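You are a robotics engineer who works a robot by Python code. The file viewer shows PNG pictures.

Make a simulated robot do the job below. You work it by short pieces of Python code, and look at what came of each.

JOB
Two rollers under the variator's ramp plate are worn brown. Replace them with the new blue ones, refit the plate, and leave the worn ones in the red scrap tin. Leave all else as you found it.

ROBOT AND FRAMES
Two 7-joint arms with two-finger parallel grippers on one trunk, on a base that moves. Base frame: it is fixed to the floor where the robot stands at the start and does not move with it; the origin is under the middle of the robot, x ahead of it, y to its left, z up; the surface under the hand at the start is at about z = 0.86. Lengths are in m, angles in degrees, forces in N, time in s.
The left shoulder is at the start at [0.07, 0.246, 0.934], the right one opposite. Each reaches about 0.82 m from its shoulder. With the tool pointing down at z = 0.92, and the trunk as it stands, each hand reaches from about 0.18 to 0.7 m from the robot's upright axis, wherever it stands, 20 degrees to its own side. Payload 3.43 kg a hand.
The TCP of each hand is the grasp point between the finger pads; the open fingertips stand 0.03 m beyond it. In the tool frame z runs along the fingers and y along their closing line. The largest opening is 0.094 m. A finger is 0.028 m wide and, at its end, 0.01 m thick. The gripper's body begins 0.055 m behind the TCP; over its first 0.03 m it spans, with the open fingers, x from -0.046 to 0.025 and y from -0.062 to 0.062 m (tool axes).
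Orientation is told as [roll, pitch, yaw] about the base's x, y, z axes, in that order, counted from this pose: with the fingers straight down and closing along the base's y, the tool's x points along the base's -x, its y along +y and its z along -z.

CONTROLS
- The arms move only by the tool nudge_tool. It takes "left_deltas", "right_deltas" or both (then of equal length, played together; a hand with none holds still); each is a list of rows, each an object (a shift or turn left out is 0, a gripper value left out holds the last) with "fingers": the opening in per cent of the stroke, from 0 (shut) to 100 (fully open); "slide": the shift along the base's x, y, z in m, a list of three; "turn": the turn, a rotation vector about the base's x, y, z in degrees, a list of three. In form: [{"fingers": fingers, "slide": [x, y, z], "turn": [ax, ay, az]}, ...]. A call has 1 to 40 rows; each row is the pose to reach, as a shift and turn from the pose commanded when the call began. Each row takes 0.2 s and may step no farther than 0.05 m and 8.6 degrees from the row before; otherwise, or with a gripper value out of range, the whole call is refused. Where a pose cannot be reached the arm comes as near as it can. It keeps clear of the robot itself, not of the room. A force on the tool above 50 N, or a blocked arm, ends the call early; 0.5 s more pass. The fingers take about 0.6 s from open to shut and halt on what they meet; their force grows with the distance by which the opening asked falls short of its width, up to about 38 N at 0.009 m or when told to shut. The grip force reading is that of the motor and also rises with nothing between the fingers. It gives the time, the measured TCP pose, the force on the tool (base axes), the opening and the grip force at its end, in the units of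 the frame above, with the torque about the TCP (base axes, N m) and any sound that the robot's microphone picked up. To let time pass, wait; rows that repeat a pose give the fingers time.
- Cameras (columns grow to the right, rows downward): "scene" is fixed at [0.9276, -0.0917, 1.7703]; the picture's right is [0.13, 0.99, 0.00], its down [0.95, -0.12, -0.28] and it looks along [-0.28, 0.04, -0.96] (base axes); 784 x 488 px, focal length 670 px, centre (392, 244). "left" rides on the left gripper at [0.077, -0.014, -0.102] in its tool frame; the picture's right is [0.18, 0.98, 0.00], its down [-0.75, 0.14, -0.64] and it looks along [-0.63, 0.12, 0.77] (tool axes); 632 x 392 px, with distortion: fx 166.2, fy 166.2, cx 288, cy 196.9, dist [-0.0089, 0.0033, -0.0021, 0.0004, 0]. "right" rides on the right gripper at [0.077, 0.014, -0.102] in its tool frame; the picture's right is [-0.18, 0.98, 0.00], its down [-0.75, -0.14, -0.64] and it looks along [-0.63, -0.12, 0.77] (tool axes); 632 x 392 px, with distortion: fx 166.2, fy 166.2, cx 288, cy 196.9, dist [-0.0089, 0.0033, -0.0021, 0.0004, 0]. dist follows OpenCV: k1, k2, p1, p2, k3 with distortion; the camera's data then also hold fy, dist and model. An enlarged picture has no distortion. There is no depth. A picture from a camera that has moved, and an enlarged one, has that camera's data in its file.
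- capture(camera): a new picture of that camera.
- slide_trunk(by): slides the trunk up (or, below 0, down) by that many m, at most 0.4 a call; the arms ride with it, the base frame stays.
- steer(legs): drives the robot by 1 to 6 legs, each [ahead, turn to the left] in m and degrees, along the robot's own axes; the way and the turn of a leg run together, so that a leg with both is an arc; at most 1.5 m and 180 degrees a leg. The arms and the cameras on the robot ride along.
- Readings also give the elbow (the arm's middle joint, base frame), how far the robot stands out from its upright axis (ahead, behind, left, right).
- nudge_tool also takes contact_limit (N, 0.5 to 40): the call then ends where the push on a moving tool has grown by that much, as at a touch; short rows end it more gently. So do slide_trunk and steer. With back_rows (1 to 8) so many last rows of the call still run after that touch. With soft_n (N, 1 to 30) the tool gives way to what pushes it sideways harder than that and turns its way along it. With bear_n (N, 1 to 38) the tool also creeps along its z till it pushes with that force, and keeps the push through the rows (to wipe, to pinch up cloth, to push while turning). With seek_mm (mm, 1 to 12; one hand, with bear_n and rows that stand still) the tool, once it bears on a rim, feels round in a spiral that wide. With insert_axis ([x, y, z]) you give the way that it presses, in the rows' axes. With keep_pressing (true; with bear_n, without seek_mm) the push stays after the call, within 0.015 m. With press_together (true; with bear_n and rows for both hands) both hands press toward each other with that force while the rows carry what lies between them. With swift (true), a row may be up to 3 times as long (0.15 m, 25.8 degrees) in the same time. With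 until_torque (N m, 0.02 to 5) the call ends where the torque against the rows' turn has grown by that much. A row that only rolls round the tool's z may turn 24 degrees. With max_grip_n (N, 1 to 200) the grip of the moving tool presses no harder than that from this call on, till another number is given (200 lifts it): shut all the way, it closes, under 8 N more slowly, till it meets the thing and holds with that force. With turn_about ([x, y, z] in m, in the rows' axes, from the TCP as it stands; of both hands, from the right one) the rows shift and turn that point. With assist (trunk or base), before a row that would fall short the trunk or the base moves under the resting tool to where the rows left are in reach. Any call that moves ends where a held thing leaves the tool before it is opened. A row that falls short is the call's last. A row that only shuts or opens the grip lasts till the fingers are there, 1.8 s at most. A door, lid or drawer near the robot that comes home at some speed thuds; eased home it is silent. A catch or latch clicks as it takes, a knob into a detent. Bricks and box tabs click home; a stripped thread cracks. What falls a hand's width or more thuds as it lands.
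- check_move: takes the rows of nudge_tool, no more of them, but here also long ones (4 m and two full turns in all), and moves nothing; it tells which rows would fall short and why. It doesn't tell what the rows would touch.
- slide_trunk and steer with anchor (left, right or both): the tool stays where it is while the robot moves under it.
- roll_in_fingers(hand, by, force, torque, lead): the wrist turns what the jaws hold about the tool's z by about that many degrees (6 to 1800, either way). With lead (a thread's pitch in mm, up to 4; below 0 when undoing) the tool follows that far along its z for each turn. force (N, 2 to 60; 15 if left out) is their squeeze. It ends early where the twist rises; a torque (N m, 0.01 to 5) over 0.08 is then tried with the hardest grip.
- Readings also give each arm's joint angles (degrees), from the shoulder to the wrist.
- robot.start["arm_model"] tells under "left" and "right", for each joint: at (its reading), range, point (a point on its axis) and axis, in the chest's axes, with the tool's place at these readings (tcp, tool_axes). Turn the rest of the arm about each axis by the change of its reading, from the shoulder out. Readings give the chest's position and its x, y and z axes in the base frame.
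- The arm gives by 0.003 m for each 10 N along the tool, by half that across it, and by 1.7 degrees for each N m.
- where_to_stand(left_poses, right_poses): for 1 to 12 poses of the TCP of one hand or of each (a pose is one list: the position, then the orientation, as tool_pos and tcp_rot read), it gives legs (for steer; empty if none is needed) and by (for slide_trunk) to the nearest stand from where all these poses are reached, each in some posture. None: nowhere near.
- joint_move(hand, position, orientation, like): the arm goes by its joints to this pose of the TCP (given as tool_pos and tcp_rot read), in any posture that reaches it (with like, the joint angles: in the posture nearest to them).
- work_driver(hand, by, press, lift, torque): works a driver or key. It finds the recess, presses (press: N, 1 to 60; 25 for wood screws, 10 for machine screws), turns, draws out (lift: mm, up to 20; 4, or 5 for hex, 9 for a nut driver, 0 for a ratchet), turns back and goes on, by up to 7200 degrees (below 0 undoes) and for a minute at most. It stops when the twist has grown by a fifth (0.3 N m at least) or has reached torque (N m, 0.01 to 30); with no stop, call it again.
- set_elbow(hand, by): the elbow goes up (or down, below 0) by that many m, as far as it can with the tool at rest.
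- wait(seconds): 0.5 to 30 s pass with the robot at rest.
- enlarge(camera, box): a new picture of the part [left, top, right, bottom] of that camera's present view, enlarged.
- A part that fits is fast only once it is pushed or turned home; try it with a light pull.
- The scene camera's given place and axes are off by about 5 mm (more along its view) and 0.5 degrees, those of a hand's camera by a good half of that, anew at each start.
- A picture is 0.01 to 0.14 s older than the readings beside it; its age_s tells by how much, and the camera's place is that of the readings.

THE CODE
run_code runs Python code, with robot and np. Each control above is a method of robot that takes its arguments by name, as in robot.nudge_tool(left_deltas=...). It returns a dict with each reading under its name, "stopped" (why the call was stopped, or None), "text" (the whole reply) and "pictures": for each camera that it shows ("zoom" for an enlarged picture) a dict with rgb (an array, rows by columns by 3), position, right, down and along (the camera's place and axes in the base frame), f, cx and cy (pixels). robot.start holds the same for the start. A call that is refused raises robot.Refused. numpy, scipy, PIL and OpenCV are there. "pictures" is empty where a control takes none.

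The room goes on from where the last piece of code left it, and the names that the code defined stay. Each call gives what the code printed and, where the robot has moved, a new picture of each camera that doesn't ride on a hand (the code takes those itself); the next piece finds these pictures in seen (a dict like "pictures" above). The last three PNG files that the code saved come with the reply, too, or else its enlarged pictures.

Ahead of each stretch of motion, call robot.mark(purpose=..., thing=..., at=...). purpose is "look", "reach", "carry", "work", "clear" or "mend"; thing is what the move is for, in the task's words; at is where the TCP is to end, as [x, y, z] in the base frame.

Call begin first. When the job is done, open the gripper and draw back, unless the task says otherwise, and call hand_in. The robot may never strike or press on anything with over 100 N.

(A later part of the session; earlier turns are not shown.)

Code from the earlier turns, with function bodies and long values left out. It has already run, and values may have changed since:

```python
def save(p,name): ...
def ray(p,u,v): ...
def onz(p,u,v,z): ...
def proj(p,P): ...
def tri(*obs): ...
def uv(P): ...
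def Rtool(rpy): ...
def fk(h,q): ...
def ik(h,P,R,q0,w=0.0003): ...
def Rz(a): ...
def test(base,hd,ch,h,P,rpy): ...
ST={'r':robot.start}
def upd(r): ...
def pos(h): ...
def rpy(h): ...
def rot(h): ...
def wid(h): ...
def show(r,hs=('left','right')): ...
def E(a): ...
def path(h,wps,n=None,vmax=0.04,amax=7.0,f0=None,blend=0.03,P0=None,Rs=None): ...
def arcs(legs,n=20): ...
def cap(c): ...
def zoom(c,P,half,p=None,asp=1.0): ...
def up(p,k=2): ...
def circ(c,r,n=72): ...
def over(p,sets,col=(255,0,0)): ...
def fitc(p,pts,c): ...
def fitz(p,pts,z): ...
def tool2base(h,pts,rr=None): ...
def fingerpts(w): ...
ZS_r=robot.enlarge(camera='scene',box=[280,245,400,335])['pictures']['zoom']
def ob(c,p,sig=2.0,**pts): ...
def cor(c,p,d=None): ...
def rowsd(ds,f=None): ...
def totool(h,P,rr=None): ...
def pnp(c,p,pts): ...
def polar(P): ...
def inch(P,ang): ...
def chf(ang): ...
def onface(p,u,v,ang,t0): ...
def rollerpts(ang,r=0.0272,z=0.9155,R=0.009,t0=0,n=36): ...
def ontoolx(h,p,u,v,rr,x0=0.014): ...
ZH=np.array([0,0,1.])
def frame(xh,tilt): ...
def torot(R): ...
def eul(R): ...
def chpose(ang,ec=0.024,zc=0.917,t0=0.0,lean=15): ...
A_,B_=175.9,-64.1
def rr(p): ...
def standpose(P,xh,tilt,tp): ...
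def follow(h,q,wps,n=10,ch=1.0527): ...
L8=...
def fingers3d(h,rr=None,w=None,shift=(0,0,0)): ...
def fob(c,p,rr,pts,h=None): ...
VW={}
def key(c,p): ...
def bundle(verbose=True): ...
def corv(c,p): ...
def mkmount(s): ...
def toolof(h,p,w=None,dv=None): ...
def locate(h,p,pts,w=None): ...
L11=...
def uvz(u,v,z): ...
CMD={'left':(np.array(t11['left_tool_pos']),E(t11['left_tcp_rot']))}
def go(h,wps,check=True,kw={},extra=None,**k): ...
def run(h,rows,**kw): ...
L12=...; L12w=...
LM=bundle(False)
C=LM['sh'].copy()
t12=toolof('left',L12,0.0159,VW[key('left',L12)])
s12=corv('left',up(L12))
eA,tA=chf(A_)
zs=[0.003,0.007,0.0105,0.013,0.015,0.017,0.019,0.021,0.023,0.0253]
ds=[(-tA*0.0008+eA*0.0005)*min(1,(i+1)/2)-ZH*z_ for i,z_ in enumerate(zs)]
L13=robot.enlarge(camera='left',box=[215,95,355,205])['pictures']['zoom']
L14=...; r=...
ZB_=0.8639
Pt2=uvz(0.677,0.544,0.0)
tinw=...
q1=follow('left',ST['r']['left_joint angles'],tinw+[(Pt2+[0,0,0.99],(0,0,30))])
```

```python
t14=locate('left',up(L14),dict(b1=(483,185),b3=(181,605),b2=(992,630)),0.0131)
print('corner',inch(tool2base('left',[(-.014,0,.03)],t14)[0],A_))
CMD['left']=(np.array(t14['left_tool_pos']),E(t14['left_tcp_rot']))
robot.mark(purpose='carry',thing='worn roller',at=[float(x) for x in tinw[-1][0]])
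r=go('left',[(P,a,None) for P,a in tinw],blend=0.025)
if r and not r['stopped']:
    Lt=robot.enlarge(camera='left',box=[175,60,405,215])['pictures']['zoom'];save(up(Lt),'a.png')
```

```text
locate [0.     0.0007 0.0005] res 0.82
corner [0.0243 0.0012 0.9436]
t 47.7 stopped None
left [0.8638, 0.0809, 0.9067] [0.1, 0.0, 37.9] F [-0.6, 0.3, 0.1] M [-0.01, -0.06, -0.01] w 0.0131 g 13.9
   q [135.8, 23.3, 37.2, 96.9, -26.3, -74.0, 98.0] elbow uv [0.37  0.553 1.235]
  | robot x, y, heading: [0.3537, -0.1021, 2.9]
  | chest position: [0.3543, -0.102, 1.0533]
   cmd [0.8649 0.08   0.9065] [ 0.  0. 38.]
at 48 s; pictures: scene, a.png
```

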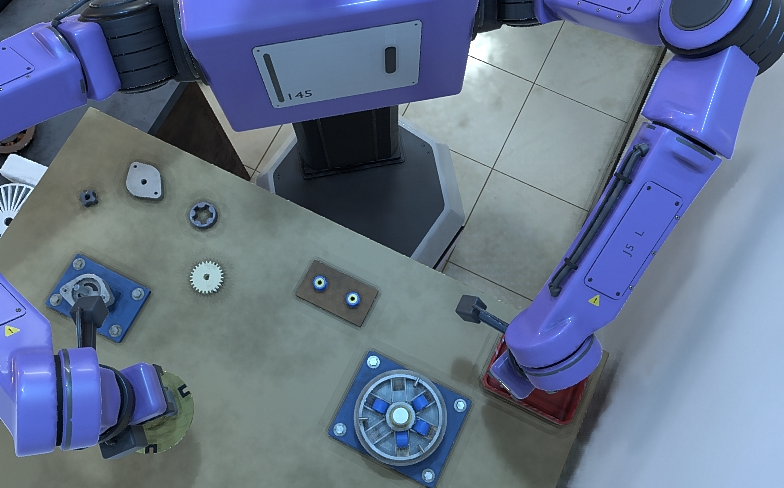

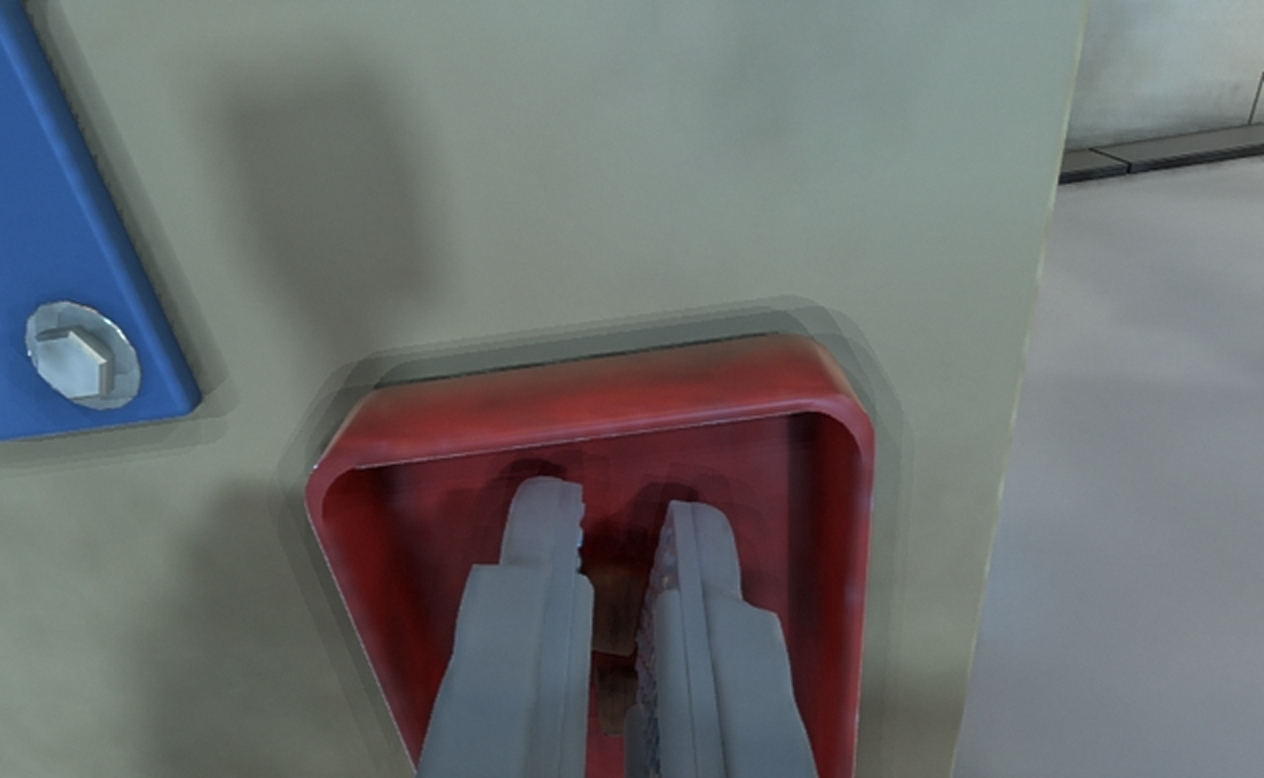

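```python
robot.mark(purpose='clear',thing='worn roller',at=[float(x) for x in CMD['left'][0]])
r=run('left',rowsd([(0,0,0),(0,0,0)],22))
XP=[-0.0007,0,0.0295]
def pickpose(rl,h,dz=0,al=30): return standpose([rl[0],rl[1],ZB_+0.008+dz],h+180,al,XP)
Pg,ag=pickpose(LM['r2'],-40);Ph,ah=pickpose(LM['r2'],-40,0.028)
robot.mark(purpose='reach',thing='new blue roller',at=[float(x) for x in Pg])
P0=CMD['left'][0]
r=go('left',[(P0+[0,0,0.055],(0,0,36),22),(P0+[-0.025,-0.04,0.085],(0,6,18),31),(Ph+[0,0.012,0.045],(0,27,-34),31),(Ph,ah,31)],blend=0.025,f0=22)
if r:
    L15=robot.enlarge(camera='left',box=[225,105,365,205])['pictures']['zoom'];save(up(L15),'a.png')
    R15=zoom('right',np.array([0.748,-0.121,0.885]),26,None,1.5);save(up(R15),'b.png')
    Zt=robot.enlarge(camera='scene',box=[460,310,620,440])['pictures']['zoom'];save(Zt,'c.png')
```

```text
t 48.4 stopped None
left [0.8639, 0.0807, 0.9064] [0.2, -0.1, 37.7] F [-0.3, -0.5, 0.4] M [0.0, 0.0, 0.0] w 0.0201 g 0.1
   q [135.8, 23.2, 37.2, 96.9, -26.4, -73.9, 98.0] elbow uv [0.369 0.551 1.234]
  | left_mean force: [0.21, 0.38, 0.16]
  | right_mean force: [0.16, -0.29, -1.6]
  | robot x, y, heading: [0.3537, -0.1021, 2.9]
  | chest position: [0.3542, -0.102, 1.0532]
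   cmd [0.8649 0.08   0.9065] [ 0.  0. 38.]
t 52.8 stopped None
left [0.757, -0.1293, 0.9254] [0.0, 30.1, -40.0] F [-0.2, -0.3, 0.2] M [-0.01, -0.03, 0.02] w 0.0294 g 0.0
   q [119.9, -9.7, 60.3, 72.1, 5.1, -122.5, 64.7] elbow uv [0.507 0.438 1.18 ]
  | robot x, y, heading: [0.3537, -0.1021, 2.9]
  | chest position: [0.3543, -0.1021, 1.053]
   cmd [ 0.7592 -0.1302  0.9258] [ -0.  30. -40.]
at 53 s; pictures: scene, a.png, b.png, c.png
```

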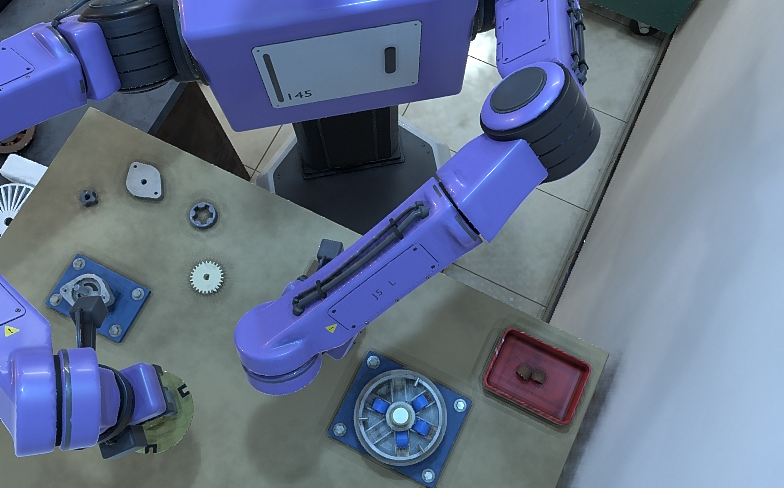

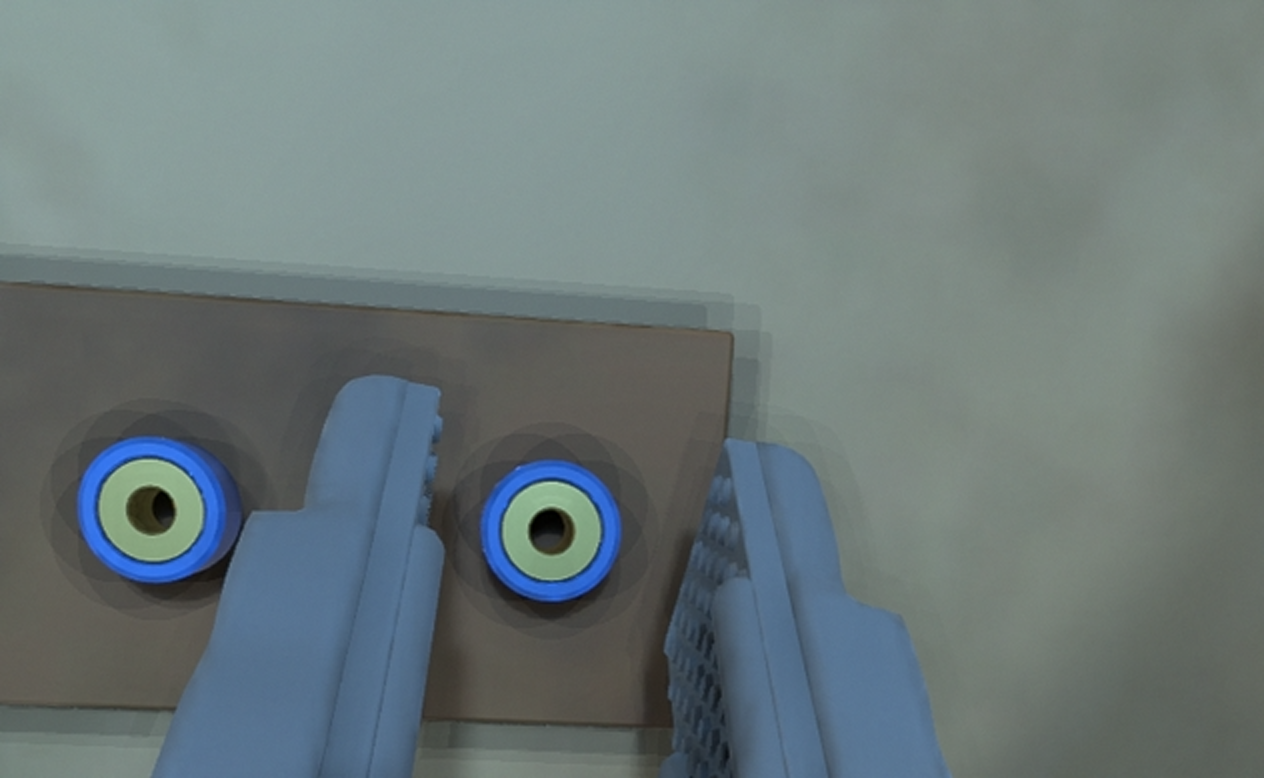

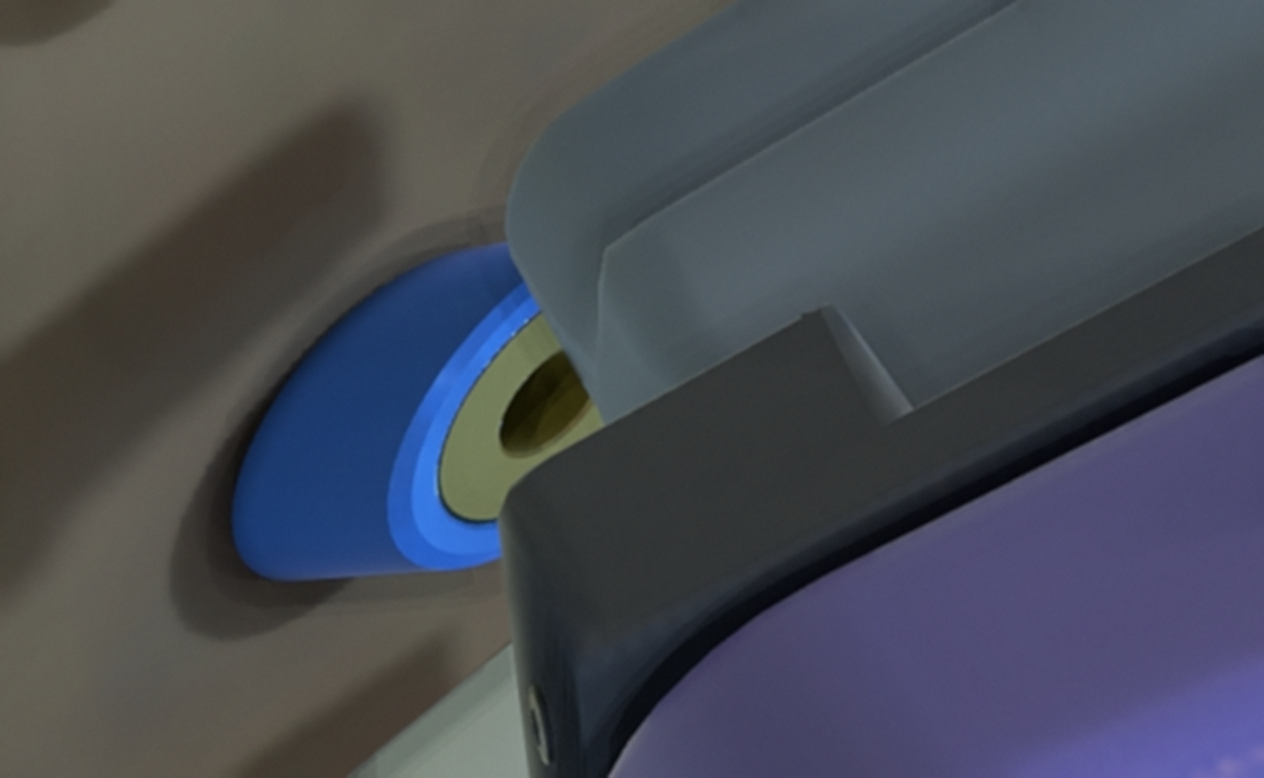

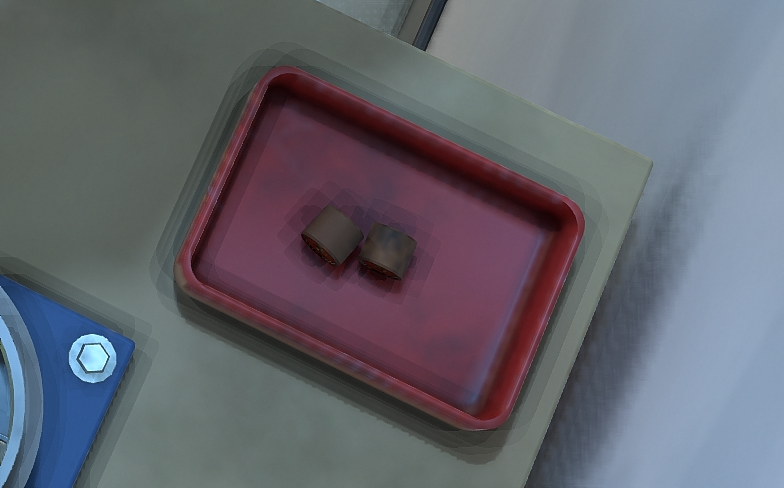

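```python
ob('left',up(L15),1.5,r1=(151.5,510),r2=(551.5,530.5))
fob('left',up(L15),toolof('left',L15,0.0294),{(1,-1):(440,388),(1,1):(727,439),(-1,1):(665,650)})
ob('right',up(R15),5,r2=(552,402))
LM=bundle(False);C=LM['sh'].copy();print(C,LM['w5'],LM['r1'],LM['r2'])
t15=toolof('left',L15,0.0294,VW[key('left',L15)]);print(t15,VW[key('left',L15)])
print('crossing',tool2base('left',[XP],t15)[0],'Q',tool2base('left',[(-.014,0,.0295)],t15)[0])
s15=corv('left',up(L15));print('dia',fitz(s15,[(481,530),(551,460),(621,530),(551,602)],LM['r2'][2]-0.001))
sr=corv('right',up(R15))
print('bottom edge',fitc(sr,[(232,510),(255,420),(330,325),(420,268),(240,555)],LM['r2']),'top side edge',fitc(sr,[(388,490),(410,415),(470,330),(400,545)],LM['r2']))
print('board corner',tri((s15,733,333),(cor('scene',up(ZS_r)),1205,496)))
```

```text
cost 35.028488762954176 max 3.1549910217096575
  res ('F', 'left', 'left', -1, 1, 665, 650) -2.2
scene [ 0.0039  0.0019  0.0038 -0.0055 -0.0029  0.0036] [0.003  0.0032 0.0021 0.0035 0.0033 0.0023]
left [ 0.0015 -0.0027  0.0043 -0.0036  0.0036 -0.0037] [0.0003 0.0009 0.0013 0.0026 0.0016 0.0017]
right [ 0.0043 -0.0033  0.0004 -0.0083  0.0006 -0.0033] [0.0004 0.0008 0.0012 0.0033 0.002  0.0019]
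finger [ 0.014   0.0284  0.0008  0.0008 -0.0006]
[ 0.9093 -0.0782  0.9495] [ 0.9095 -0.0981  0.9145] [ 0.7204 -0.1627  0.8793] [ 0.7482 -0.121   0.8793]
{'left_tool_pos': array([ 0.7576, -0.1299,  0.9247]), 'left_tcp_rot': array([  0.0455,  30.1045, -39.9914]), 'left_width': 0.0294} [ 0.0001  0.0005  0.0002 -0.0003  0.0001 -0.    ]
crossing [ 0.7468 -0.1207  0.8989] Q [ 0.7556 -0.1281  0.8922]
dia (array([ 0.7484, -0.121 ,  0.0091]), np.float64(1.0846901274863888e-05))
bottom edge (array([1.1288, 0.2352]), np.float64(1.9856138955276492e-10)) top side edge (array([1.1288, 0.2352]), np.float64(1.0869593281004342e-09))
board corner (array([ 0.7389, -0.0847,  0.8644]), [0.0, 0.0])
at 53 s; pictures: none, as the robot has not moved
```

```python
TZ=0.0284;XP=[-0.0007,0,TZ]
CMD['left']=(np.array(t15['left_tool_pos']),E(t15['left_tcp_rot']))
ZB_=LM['r2'][2]-0.0142
d=np.array([*LM['r2'][:2],ZB_+0.008])-tool2base('left',[XP],t15)[0];print(d)
fr_=[0.12,0.3,0.48,0.64,0.77,0.87,0.94,1]
r=run('left',rowsd([np.r_[d[:2]*min(1,2.5*t),d[2]*t] for t in fr_]),contact_limit=4)
if not r['stopped']:
    robot.mark(purpose='work',thing='new blue roller',at=[float(x) for x in CMD['left'][0]])
    r=run('left',rowsd([(0,0,0)]*2,0),max_grip_n=15)
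L16=robot.enlarge(camera='left',box=[225,105,365,205])['pictures']['zoom'];save(up(L16),'a.png')
R16=zoom('right',np.array([0.748,-0.121,0.875]),22,None,1.5);save(up(R16),'b.png')
```

```text
[ 0.001   0.0001 -0.0267]
t 54.8 stopped None
left [0.7576, -0.1303, 0.8998] [0.0, 30.1, -40.0] F [-0.2, 0.4, -0.2] M [-0.01, -0.02, 0.01] w 0.0294 g 0.1
   q [116.6, -9.8, 60.0, 72.0, 0.9, -119.7, 63.7] elbow uv [0.511 0.442 1.166]
  | robot x, y, heading: [0.3537, -0.1021, 2.9]
  | chest position: [0.3544, -0.1015, 1.0533]
   cmd [ 0.7587 -0.1298  0.898 ] [  0.   30.1 -40. ]
t 56.2 stopped None
left [0.7575, -0.1299, 0.9001] [0.0, 30.1, -40.0] F [-0.2, 0.1, 0.2] M [0.02, 0.02, 0.02] w 0.0168 g 12.4
   q [116.7, -9.8, 59.9, 72.1, 1.1, -119.8, 63.7] elbow uv [0.513 0.442 1.166]
  | left_mean force: [-0.18, -0.1, 0.05]
  | right_mean force: [-0.09, 0.0, -1.38]
  | robot x, y, heading: [0.3537, -0.1021, 2.9]
  | chest position: [0.3543, -0.1015, 1.0533]
   cmd [ 0.7587 -0.1298  0.898 ] [  0.   30.1 -40. ]
at 56 s; pictures: scene, a.png, b.png
```

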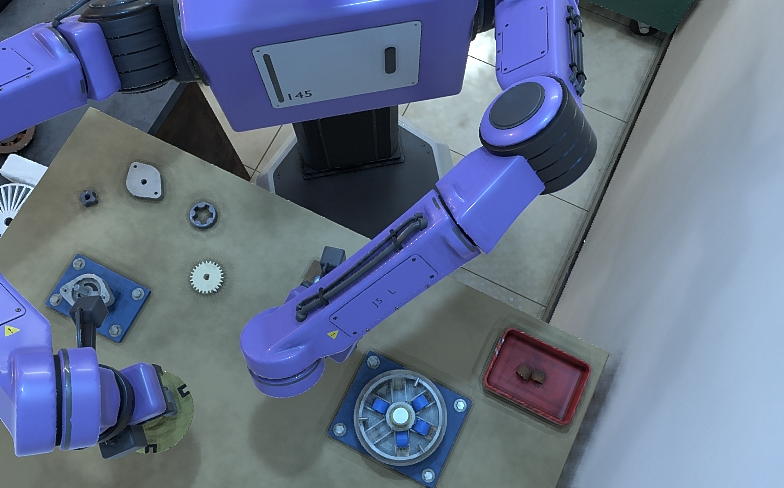

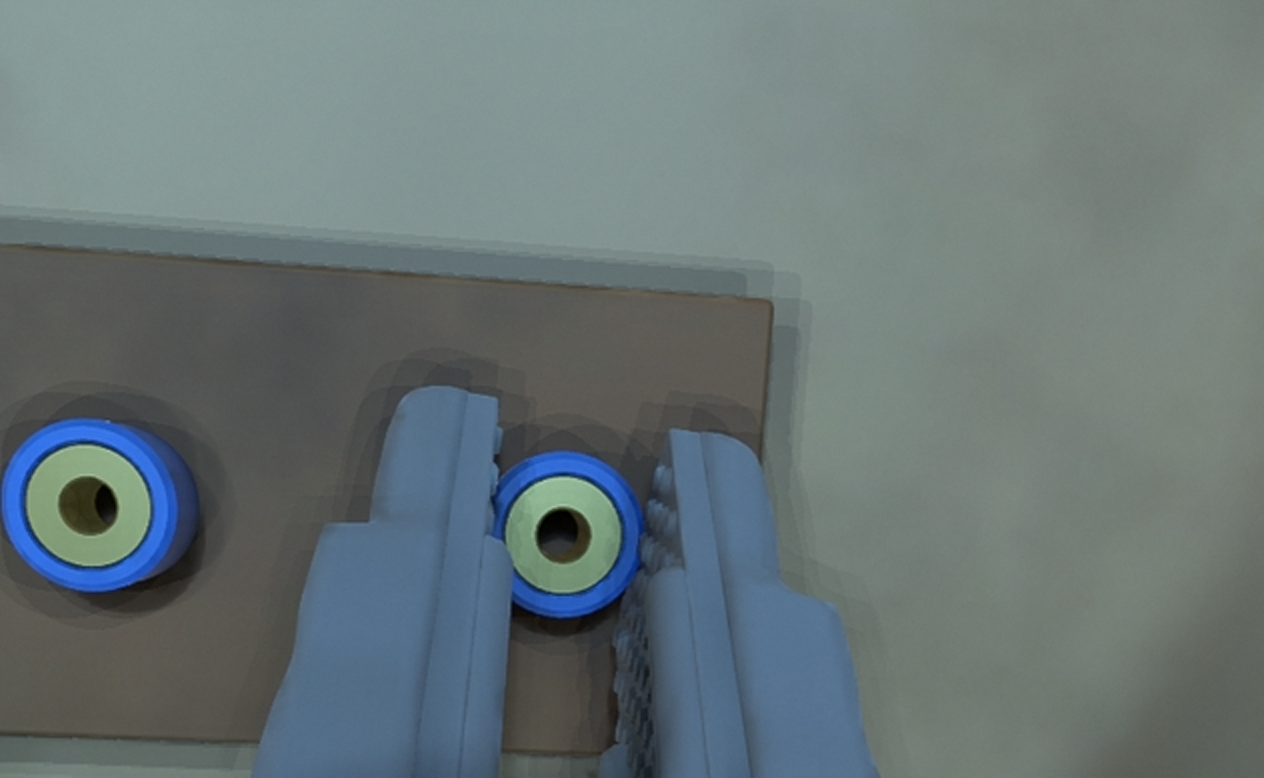

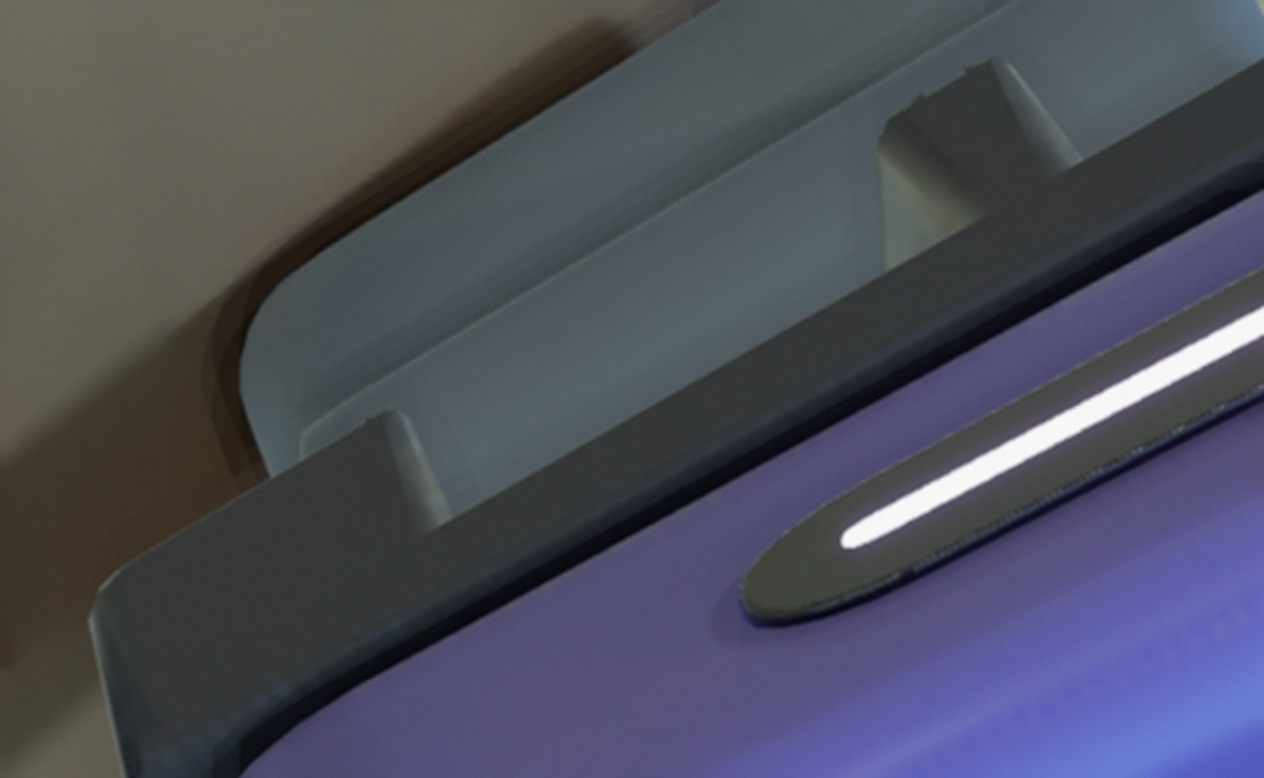

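```python
ZT=0.8595
SP=np.array([0.80,-0.175])
def laywps(rl,h0,h1,SP,zend):
    a=np.array(rl[:2])
    L=[([*a,ZB_+0.028],h0,28),([*(a*0.6+SP*0.4),0.905],h0*0.6+h1*0.4,2),([*(a*0.2+SP*0.8),0.903],h0*0.2+h1*0.8,-27),([*SP,0.892],h1,-42),([*SP,zend],h1,-43)]
    return [(*standpose(P,h+180,tl,XP),None) for P,h,tl in L]
wps=laywps(LM['r2'],-40,-20,SP,ZT+0.0107+0.006)
follow('left',ST['r']['left_joint angles'],[w[:2] for w in wps])
robot.mark(purpose='carry',thing='new blue roller',at=[float(x) for x in wps[-1][0]-ZH*0.006])
r=go('left',wps,blend=0.02,amax=6.5)
if r:
    L17=robot.enlarge(camera='left',box=[225,125,365,225])['pictures']['zoom'];save(up(L17),'a.png')
    R17=zoom('right',np.array([*SP,0.877]),26,None,1.5);save(up(R17),'b.png')
    Z17=zoom('scene',np.array([*SP,0.877]),40,None,1.5);save(Z17,'c.png')
```

```text
[ 0.758 -0.129  0.918] [ -0.  28. -40.] q [ 119.   -8.   61.   74.    1. -119.   64.] 0.0 0.0 el [0.5  0.45 1.18] maxv 0.448
[ 0.769 -0.143  0.933] [ -0.   2. -32.] q [125.   4.  67.  93. -27. -87.  65.] 0.0 0.0 el [0.46 0.49 1.21] maxv 0.49
[ 0.777 -0.159  0.928] [  0. -27. -24.] q [136.   7.  62. 113. -65. -56.  89.] 0.0 0.0 el [0.43 0.48 1.25] maxv 0.495
[ 0.782 -0.168  0.913] [ -0. -42. -20.] q [140.  -0.  58. 119. -94. -51. 121.] 0.0 0.0 el [0.44 0.45 1.26] maxv 0.479
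[ 0.781 -0.168  0.896] [  0. -43. -20.] q [138.  -2.  56. 119. -99. -52. 126.] 0.0 0.0 el [0.45 0.44 1.26] maxv 0.447
t 60.1 stopped None
left [0.7825, -0.1691, 0.8981] [0.3, -42.7, -20.4] F [-0.5, 0.0, -0.3] M [-0.01, 0.0, 0.0] w 0.0169 g 12.8
   q [141.0, -3.6, 55.2, 119.0, -97.8, -48.4, 125.3] elbow uv [0.441 0.431 1.266]
  | robot x, y, heading: [0.3537, -0.1021, 2.9]
  | chest position: [0.3534, -0.1025, 1.0538]
   cmd [ 0.7813 -0.1682  0.8965] [ -0. -43. -20.]
at 60 s; pictures: scene, a.png, b.png, c.png
```

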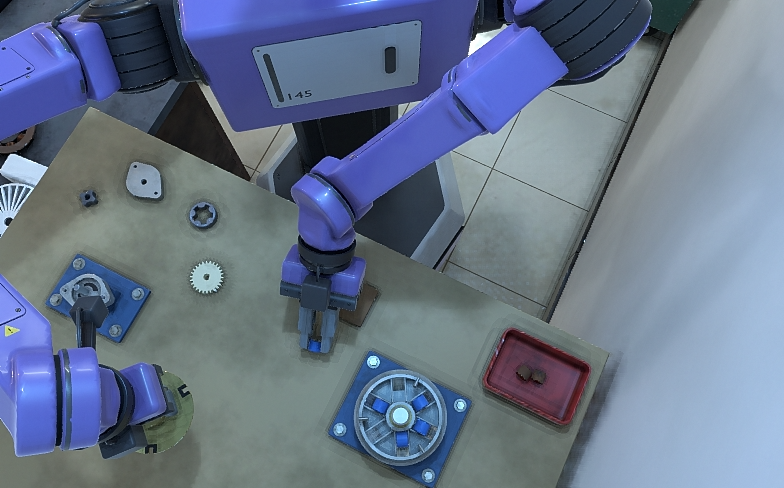

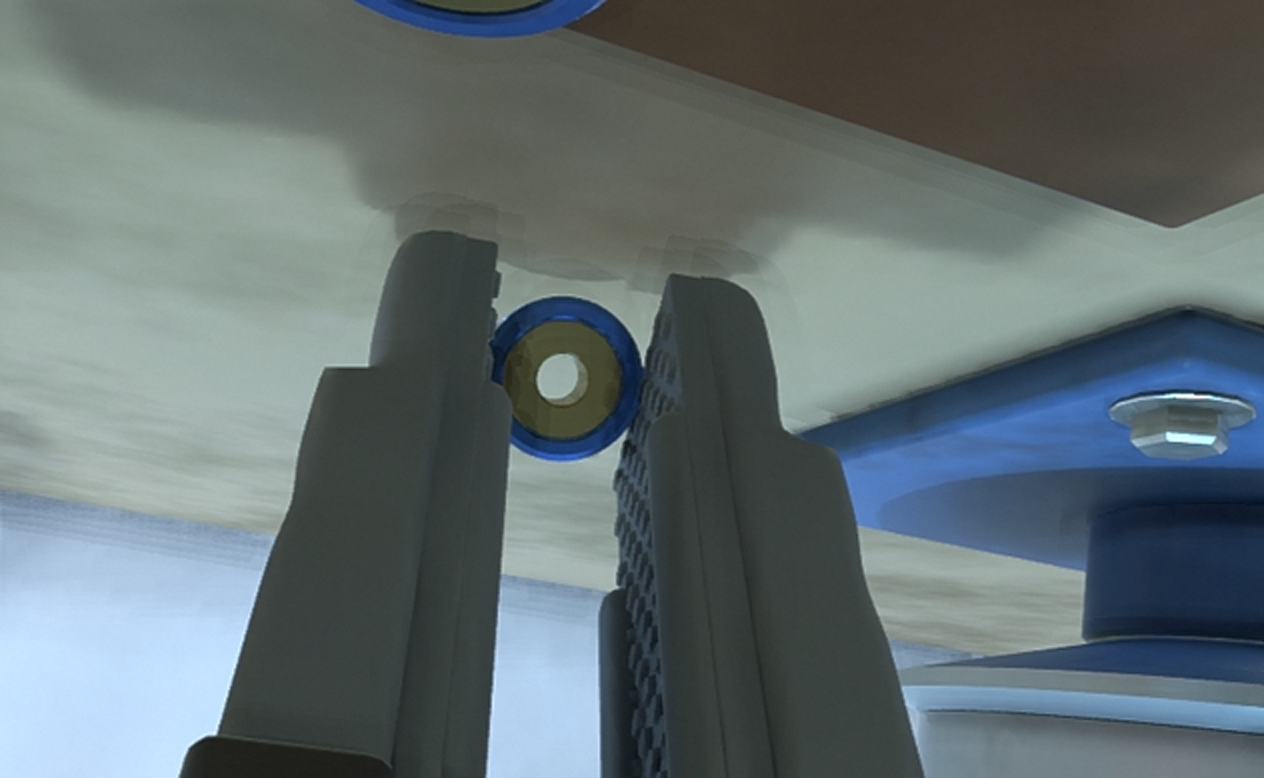

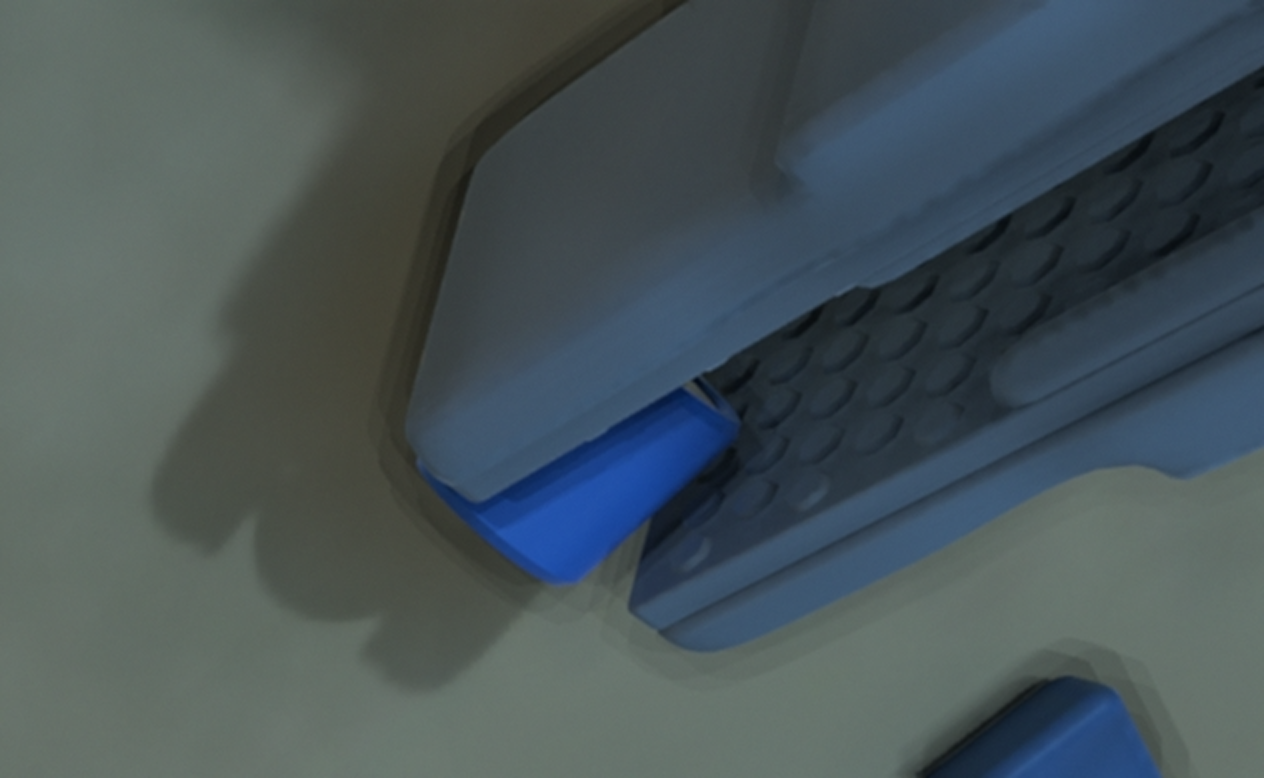

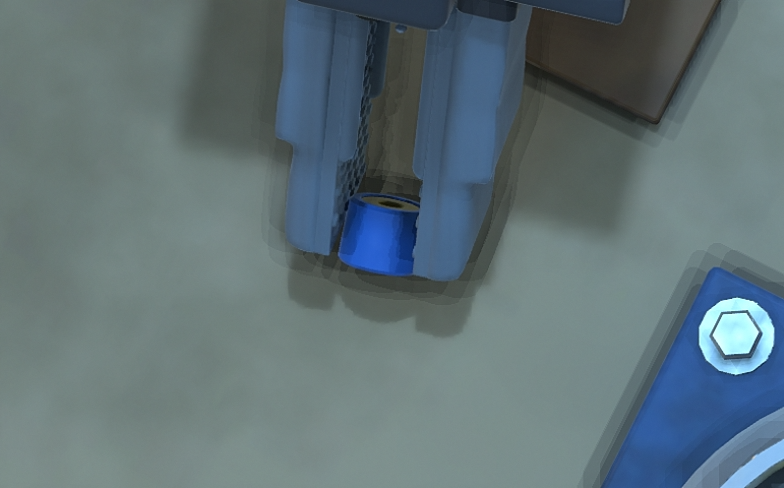

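```python
r=run('left',rowsd([-ZH*z_ for z_ in(0.002,0.0038,0.005,0.006,0.007,0.008,0.009)]),contact_limit=2)
print(r['text'][:300])
L18=robot.enlarge(camera='left',box=[225,125,365,225])['pictures']['zoom'];save(up(L18),'a.png')
R18=zoom('right',np.array([*SP,0.877]),26,None,1.5);save(up(R18),'b.png')
print(toolof('left',L18))
```

```text
t 62.1 stopped stopped in row 7 (left hand): the force on the tool changed by as much as was asked; the commanded pose now lies on the row's line, as far along as the tool got
left [0.7825, -0.168, 0.8924] [0.3, -42.7, -20.4] F [-0.1, 0.2, 0.9] M [-0.04, -0.04, 0.01] w 0.0169 g 12.9
   q [140.3, -4.2, 54.6, 119.0, -99.5, -48.4, 126.9] elbow uv [0.443 0.43  1.263]
  | robot x, y, heading: [0.3536, -0.1021, 2.9]
  | chest position: [0.3532, -0.1024, 1.0538]
   cmd [ 0.7825 -0.168   0.8924] [  0.3 -42.7 -20.4]
time: 62.1
left_tool_pos: [0.7825, -0.168, 0.8924]
left_tcp_rot: [0.3, -42.7, -20.4]
left_contact_force: [-0.1, 0.2, 0.9]
left_moment: [-0.04, -0.04, 0.01]
left_width: 0.0169
left_finger_force: 12.9
left_joint angles: [140.3, -4.2, 54.6, 119.0, -99.5, -48.4, 126.9]
left_elbow: [0.607, 0.1144, 1.2629
{'left_tool_pos': array([ 0.7827, -0.1693,  0.891 ]), 'left_tcp_rot': array([  0.1857, -42.811 , -20.1565]), 'left_width': None}
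at 62 s; pictures: scene, a.png, b.png
```

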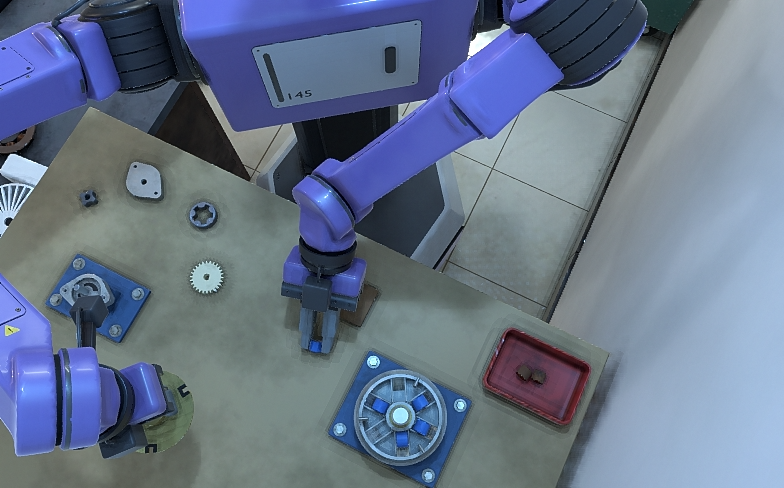

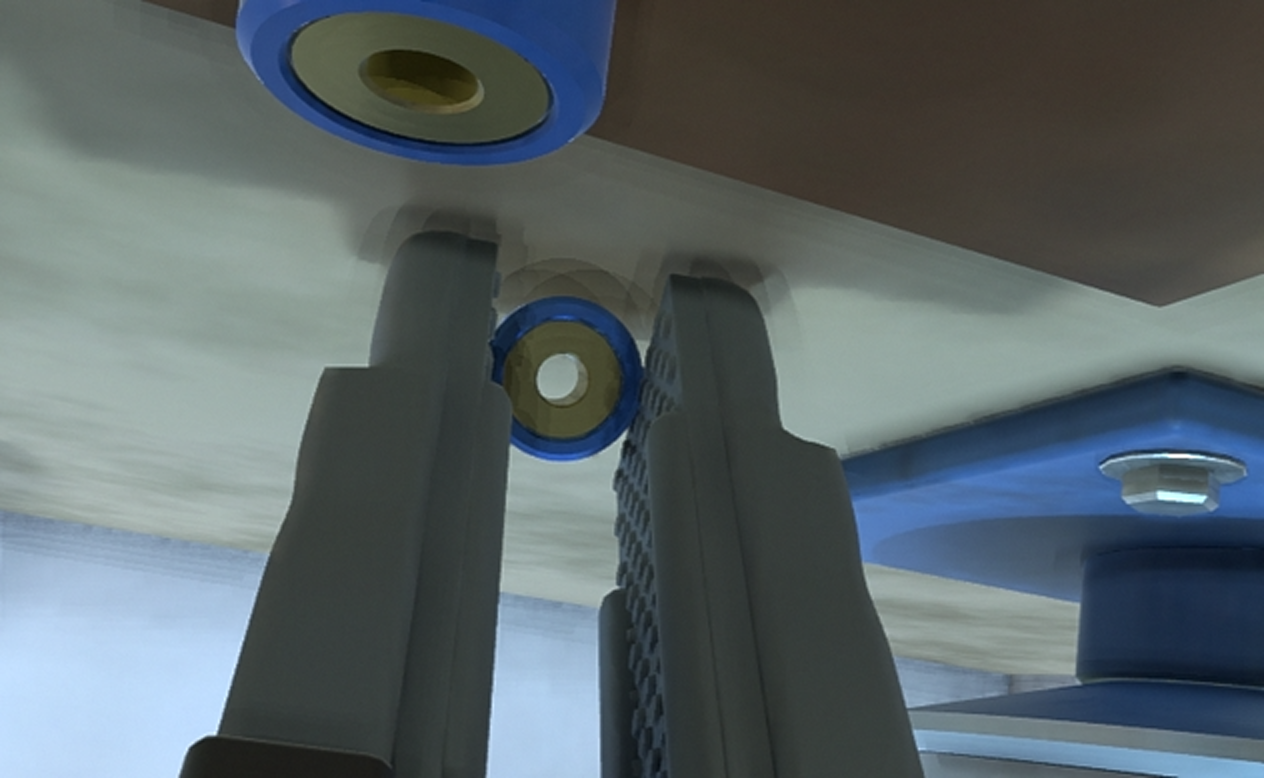

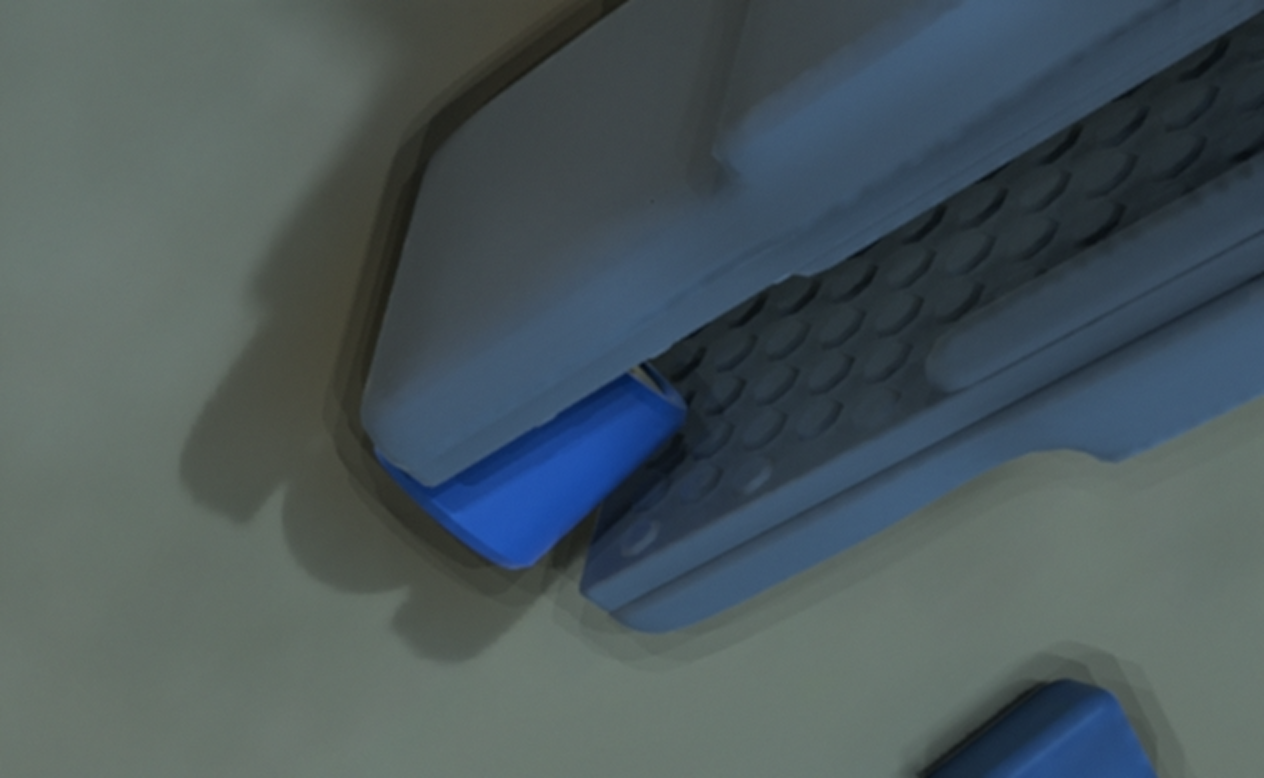

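```python
robot.mark(purpose='clear',thing='new blue roller',at=[0.7825,-0.168,0.893])
r=run('left',rowsd([(0,0,0.0002),(0,0,0.0005),(0,0,0.0005)],24))
L19=robot.enlarge(camera='left',box=[225,125,365,225])['pictures']['zoom'];save(up(L19),'a.png')
R19=zoom('right',np.array([*SP,0.877]),26,None,1.5);save(up(R19),'b.png')
Z19=zoom('scene',np.array([*SP,0.877]),40,None,1.5);save(up(Z19),'c.png')
```

```text
t 63.1 stopped None
left [0.7831, -0.1681, 0.8913] [0.3, -42.7, -20.4] F [0.4, -0.8, -0.7] M [0.02, -0.01, 0.01] w 0.023 g 0.1
   q [140.4, -4.0, 54.6, 119.1, -99.4, -48.3, 126.6] elbow uv [0.443 0.432 1.264]
  | robot x, y, heading: [0.3537, -0.1021, 2.9]
  | chest position: [0.3535, -0.1026, 1.0538]
   cmd [ 0.7825 -0.168   0.8929] [  0.3 -42.7 -20.4]
at 63 s; pictures: scene, a.png, b.png, c.png
```

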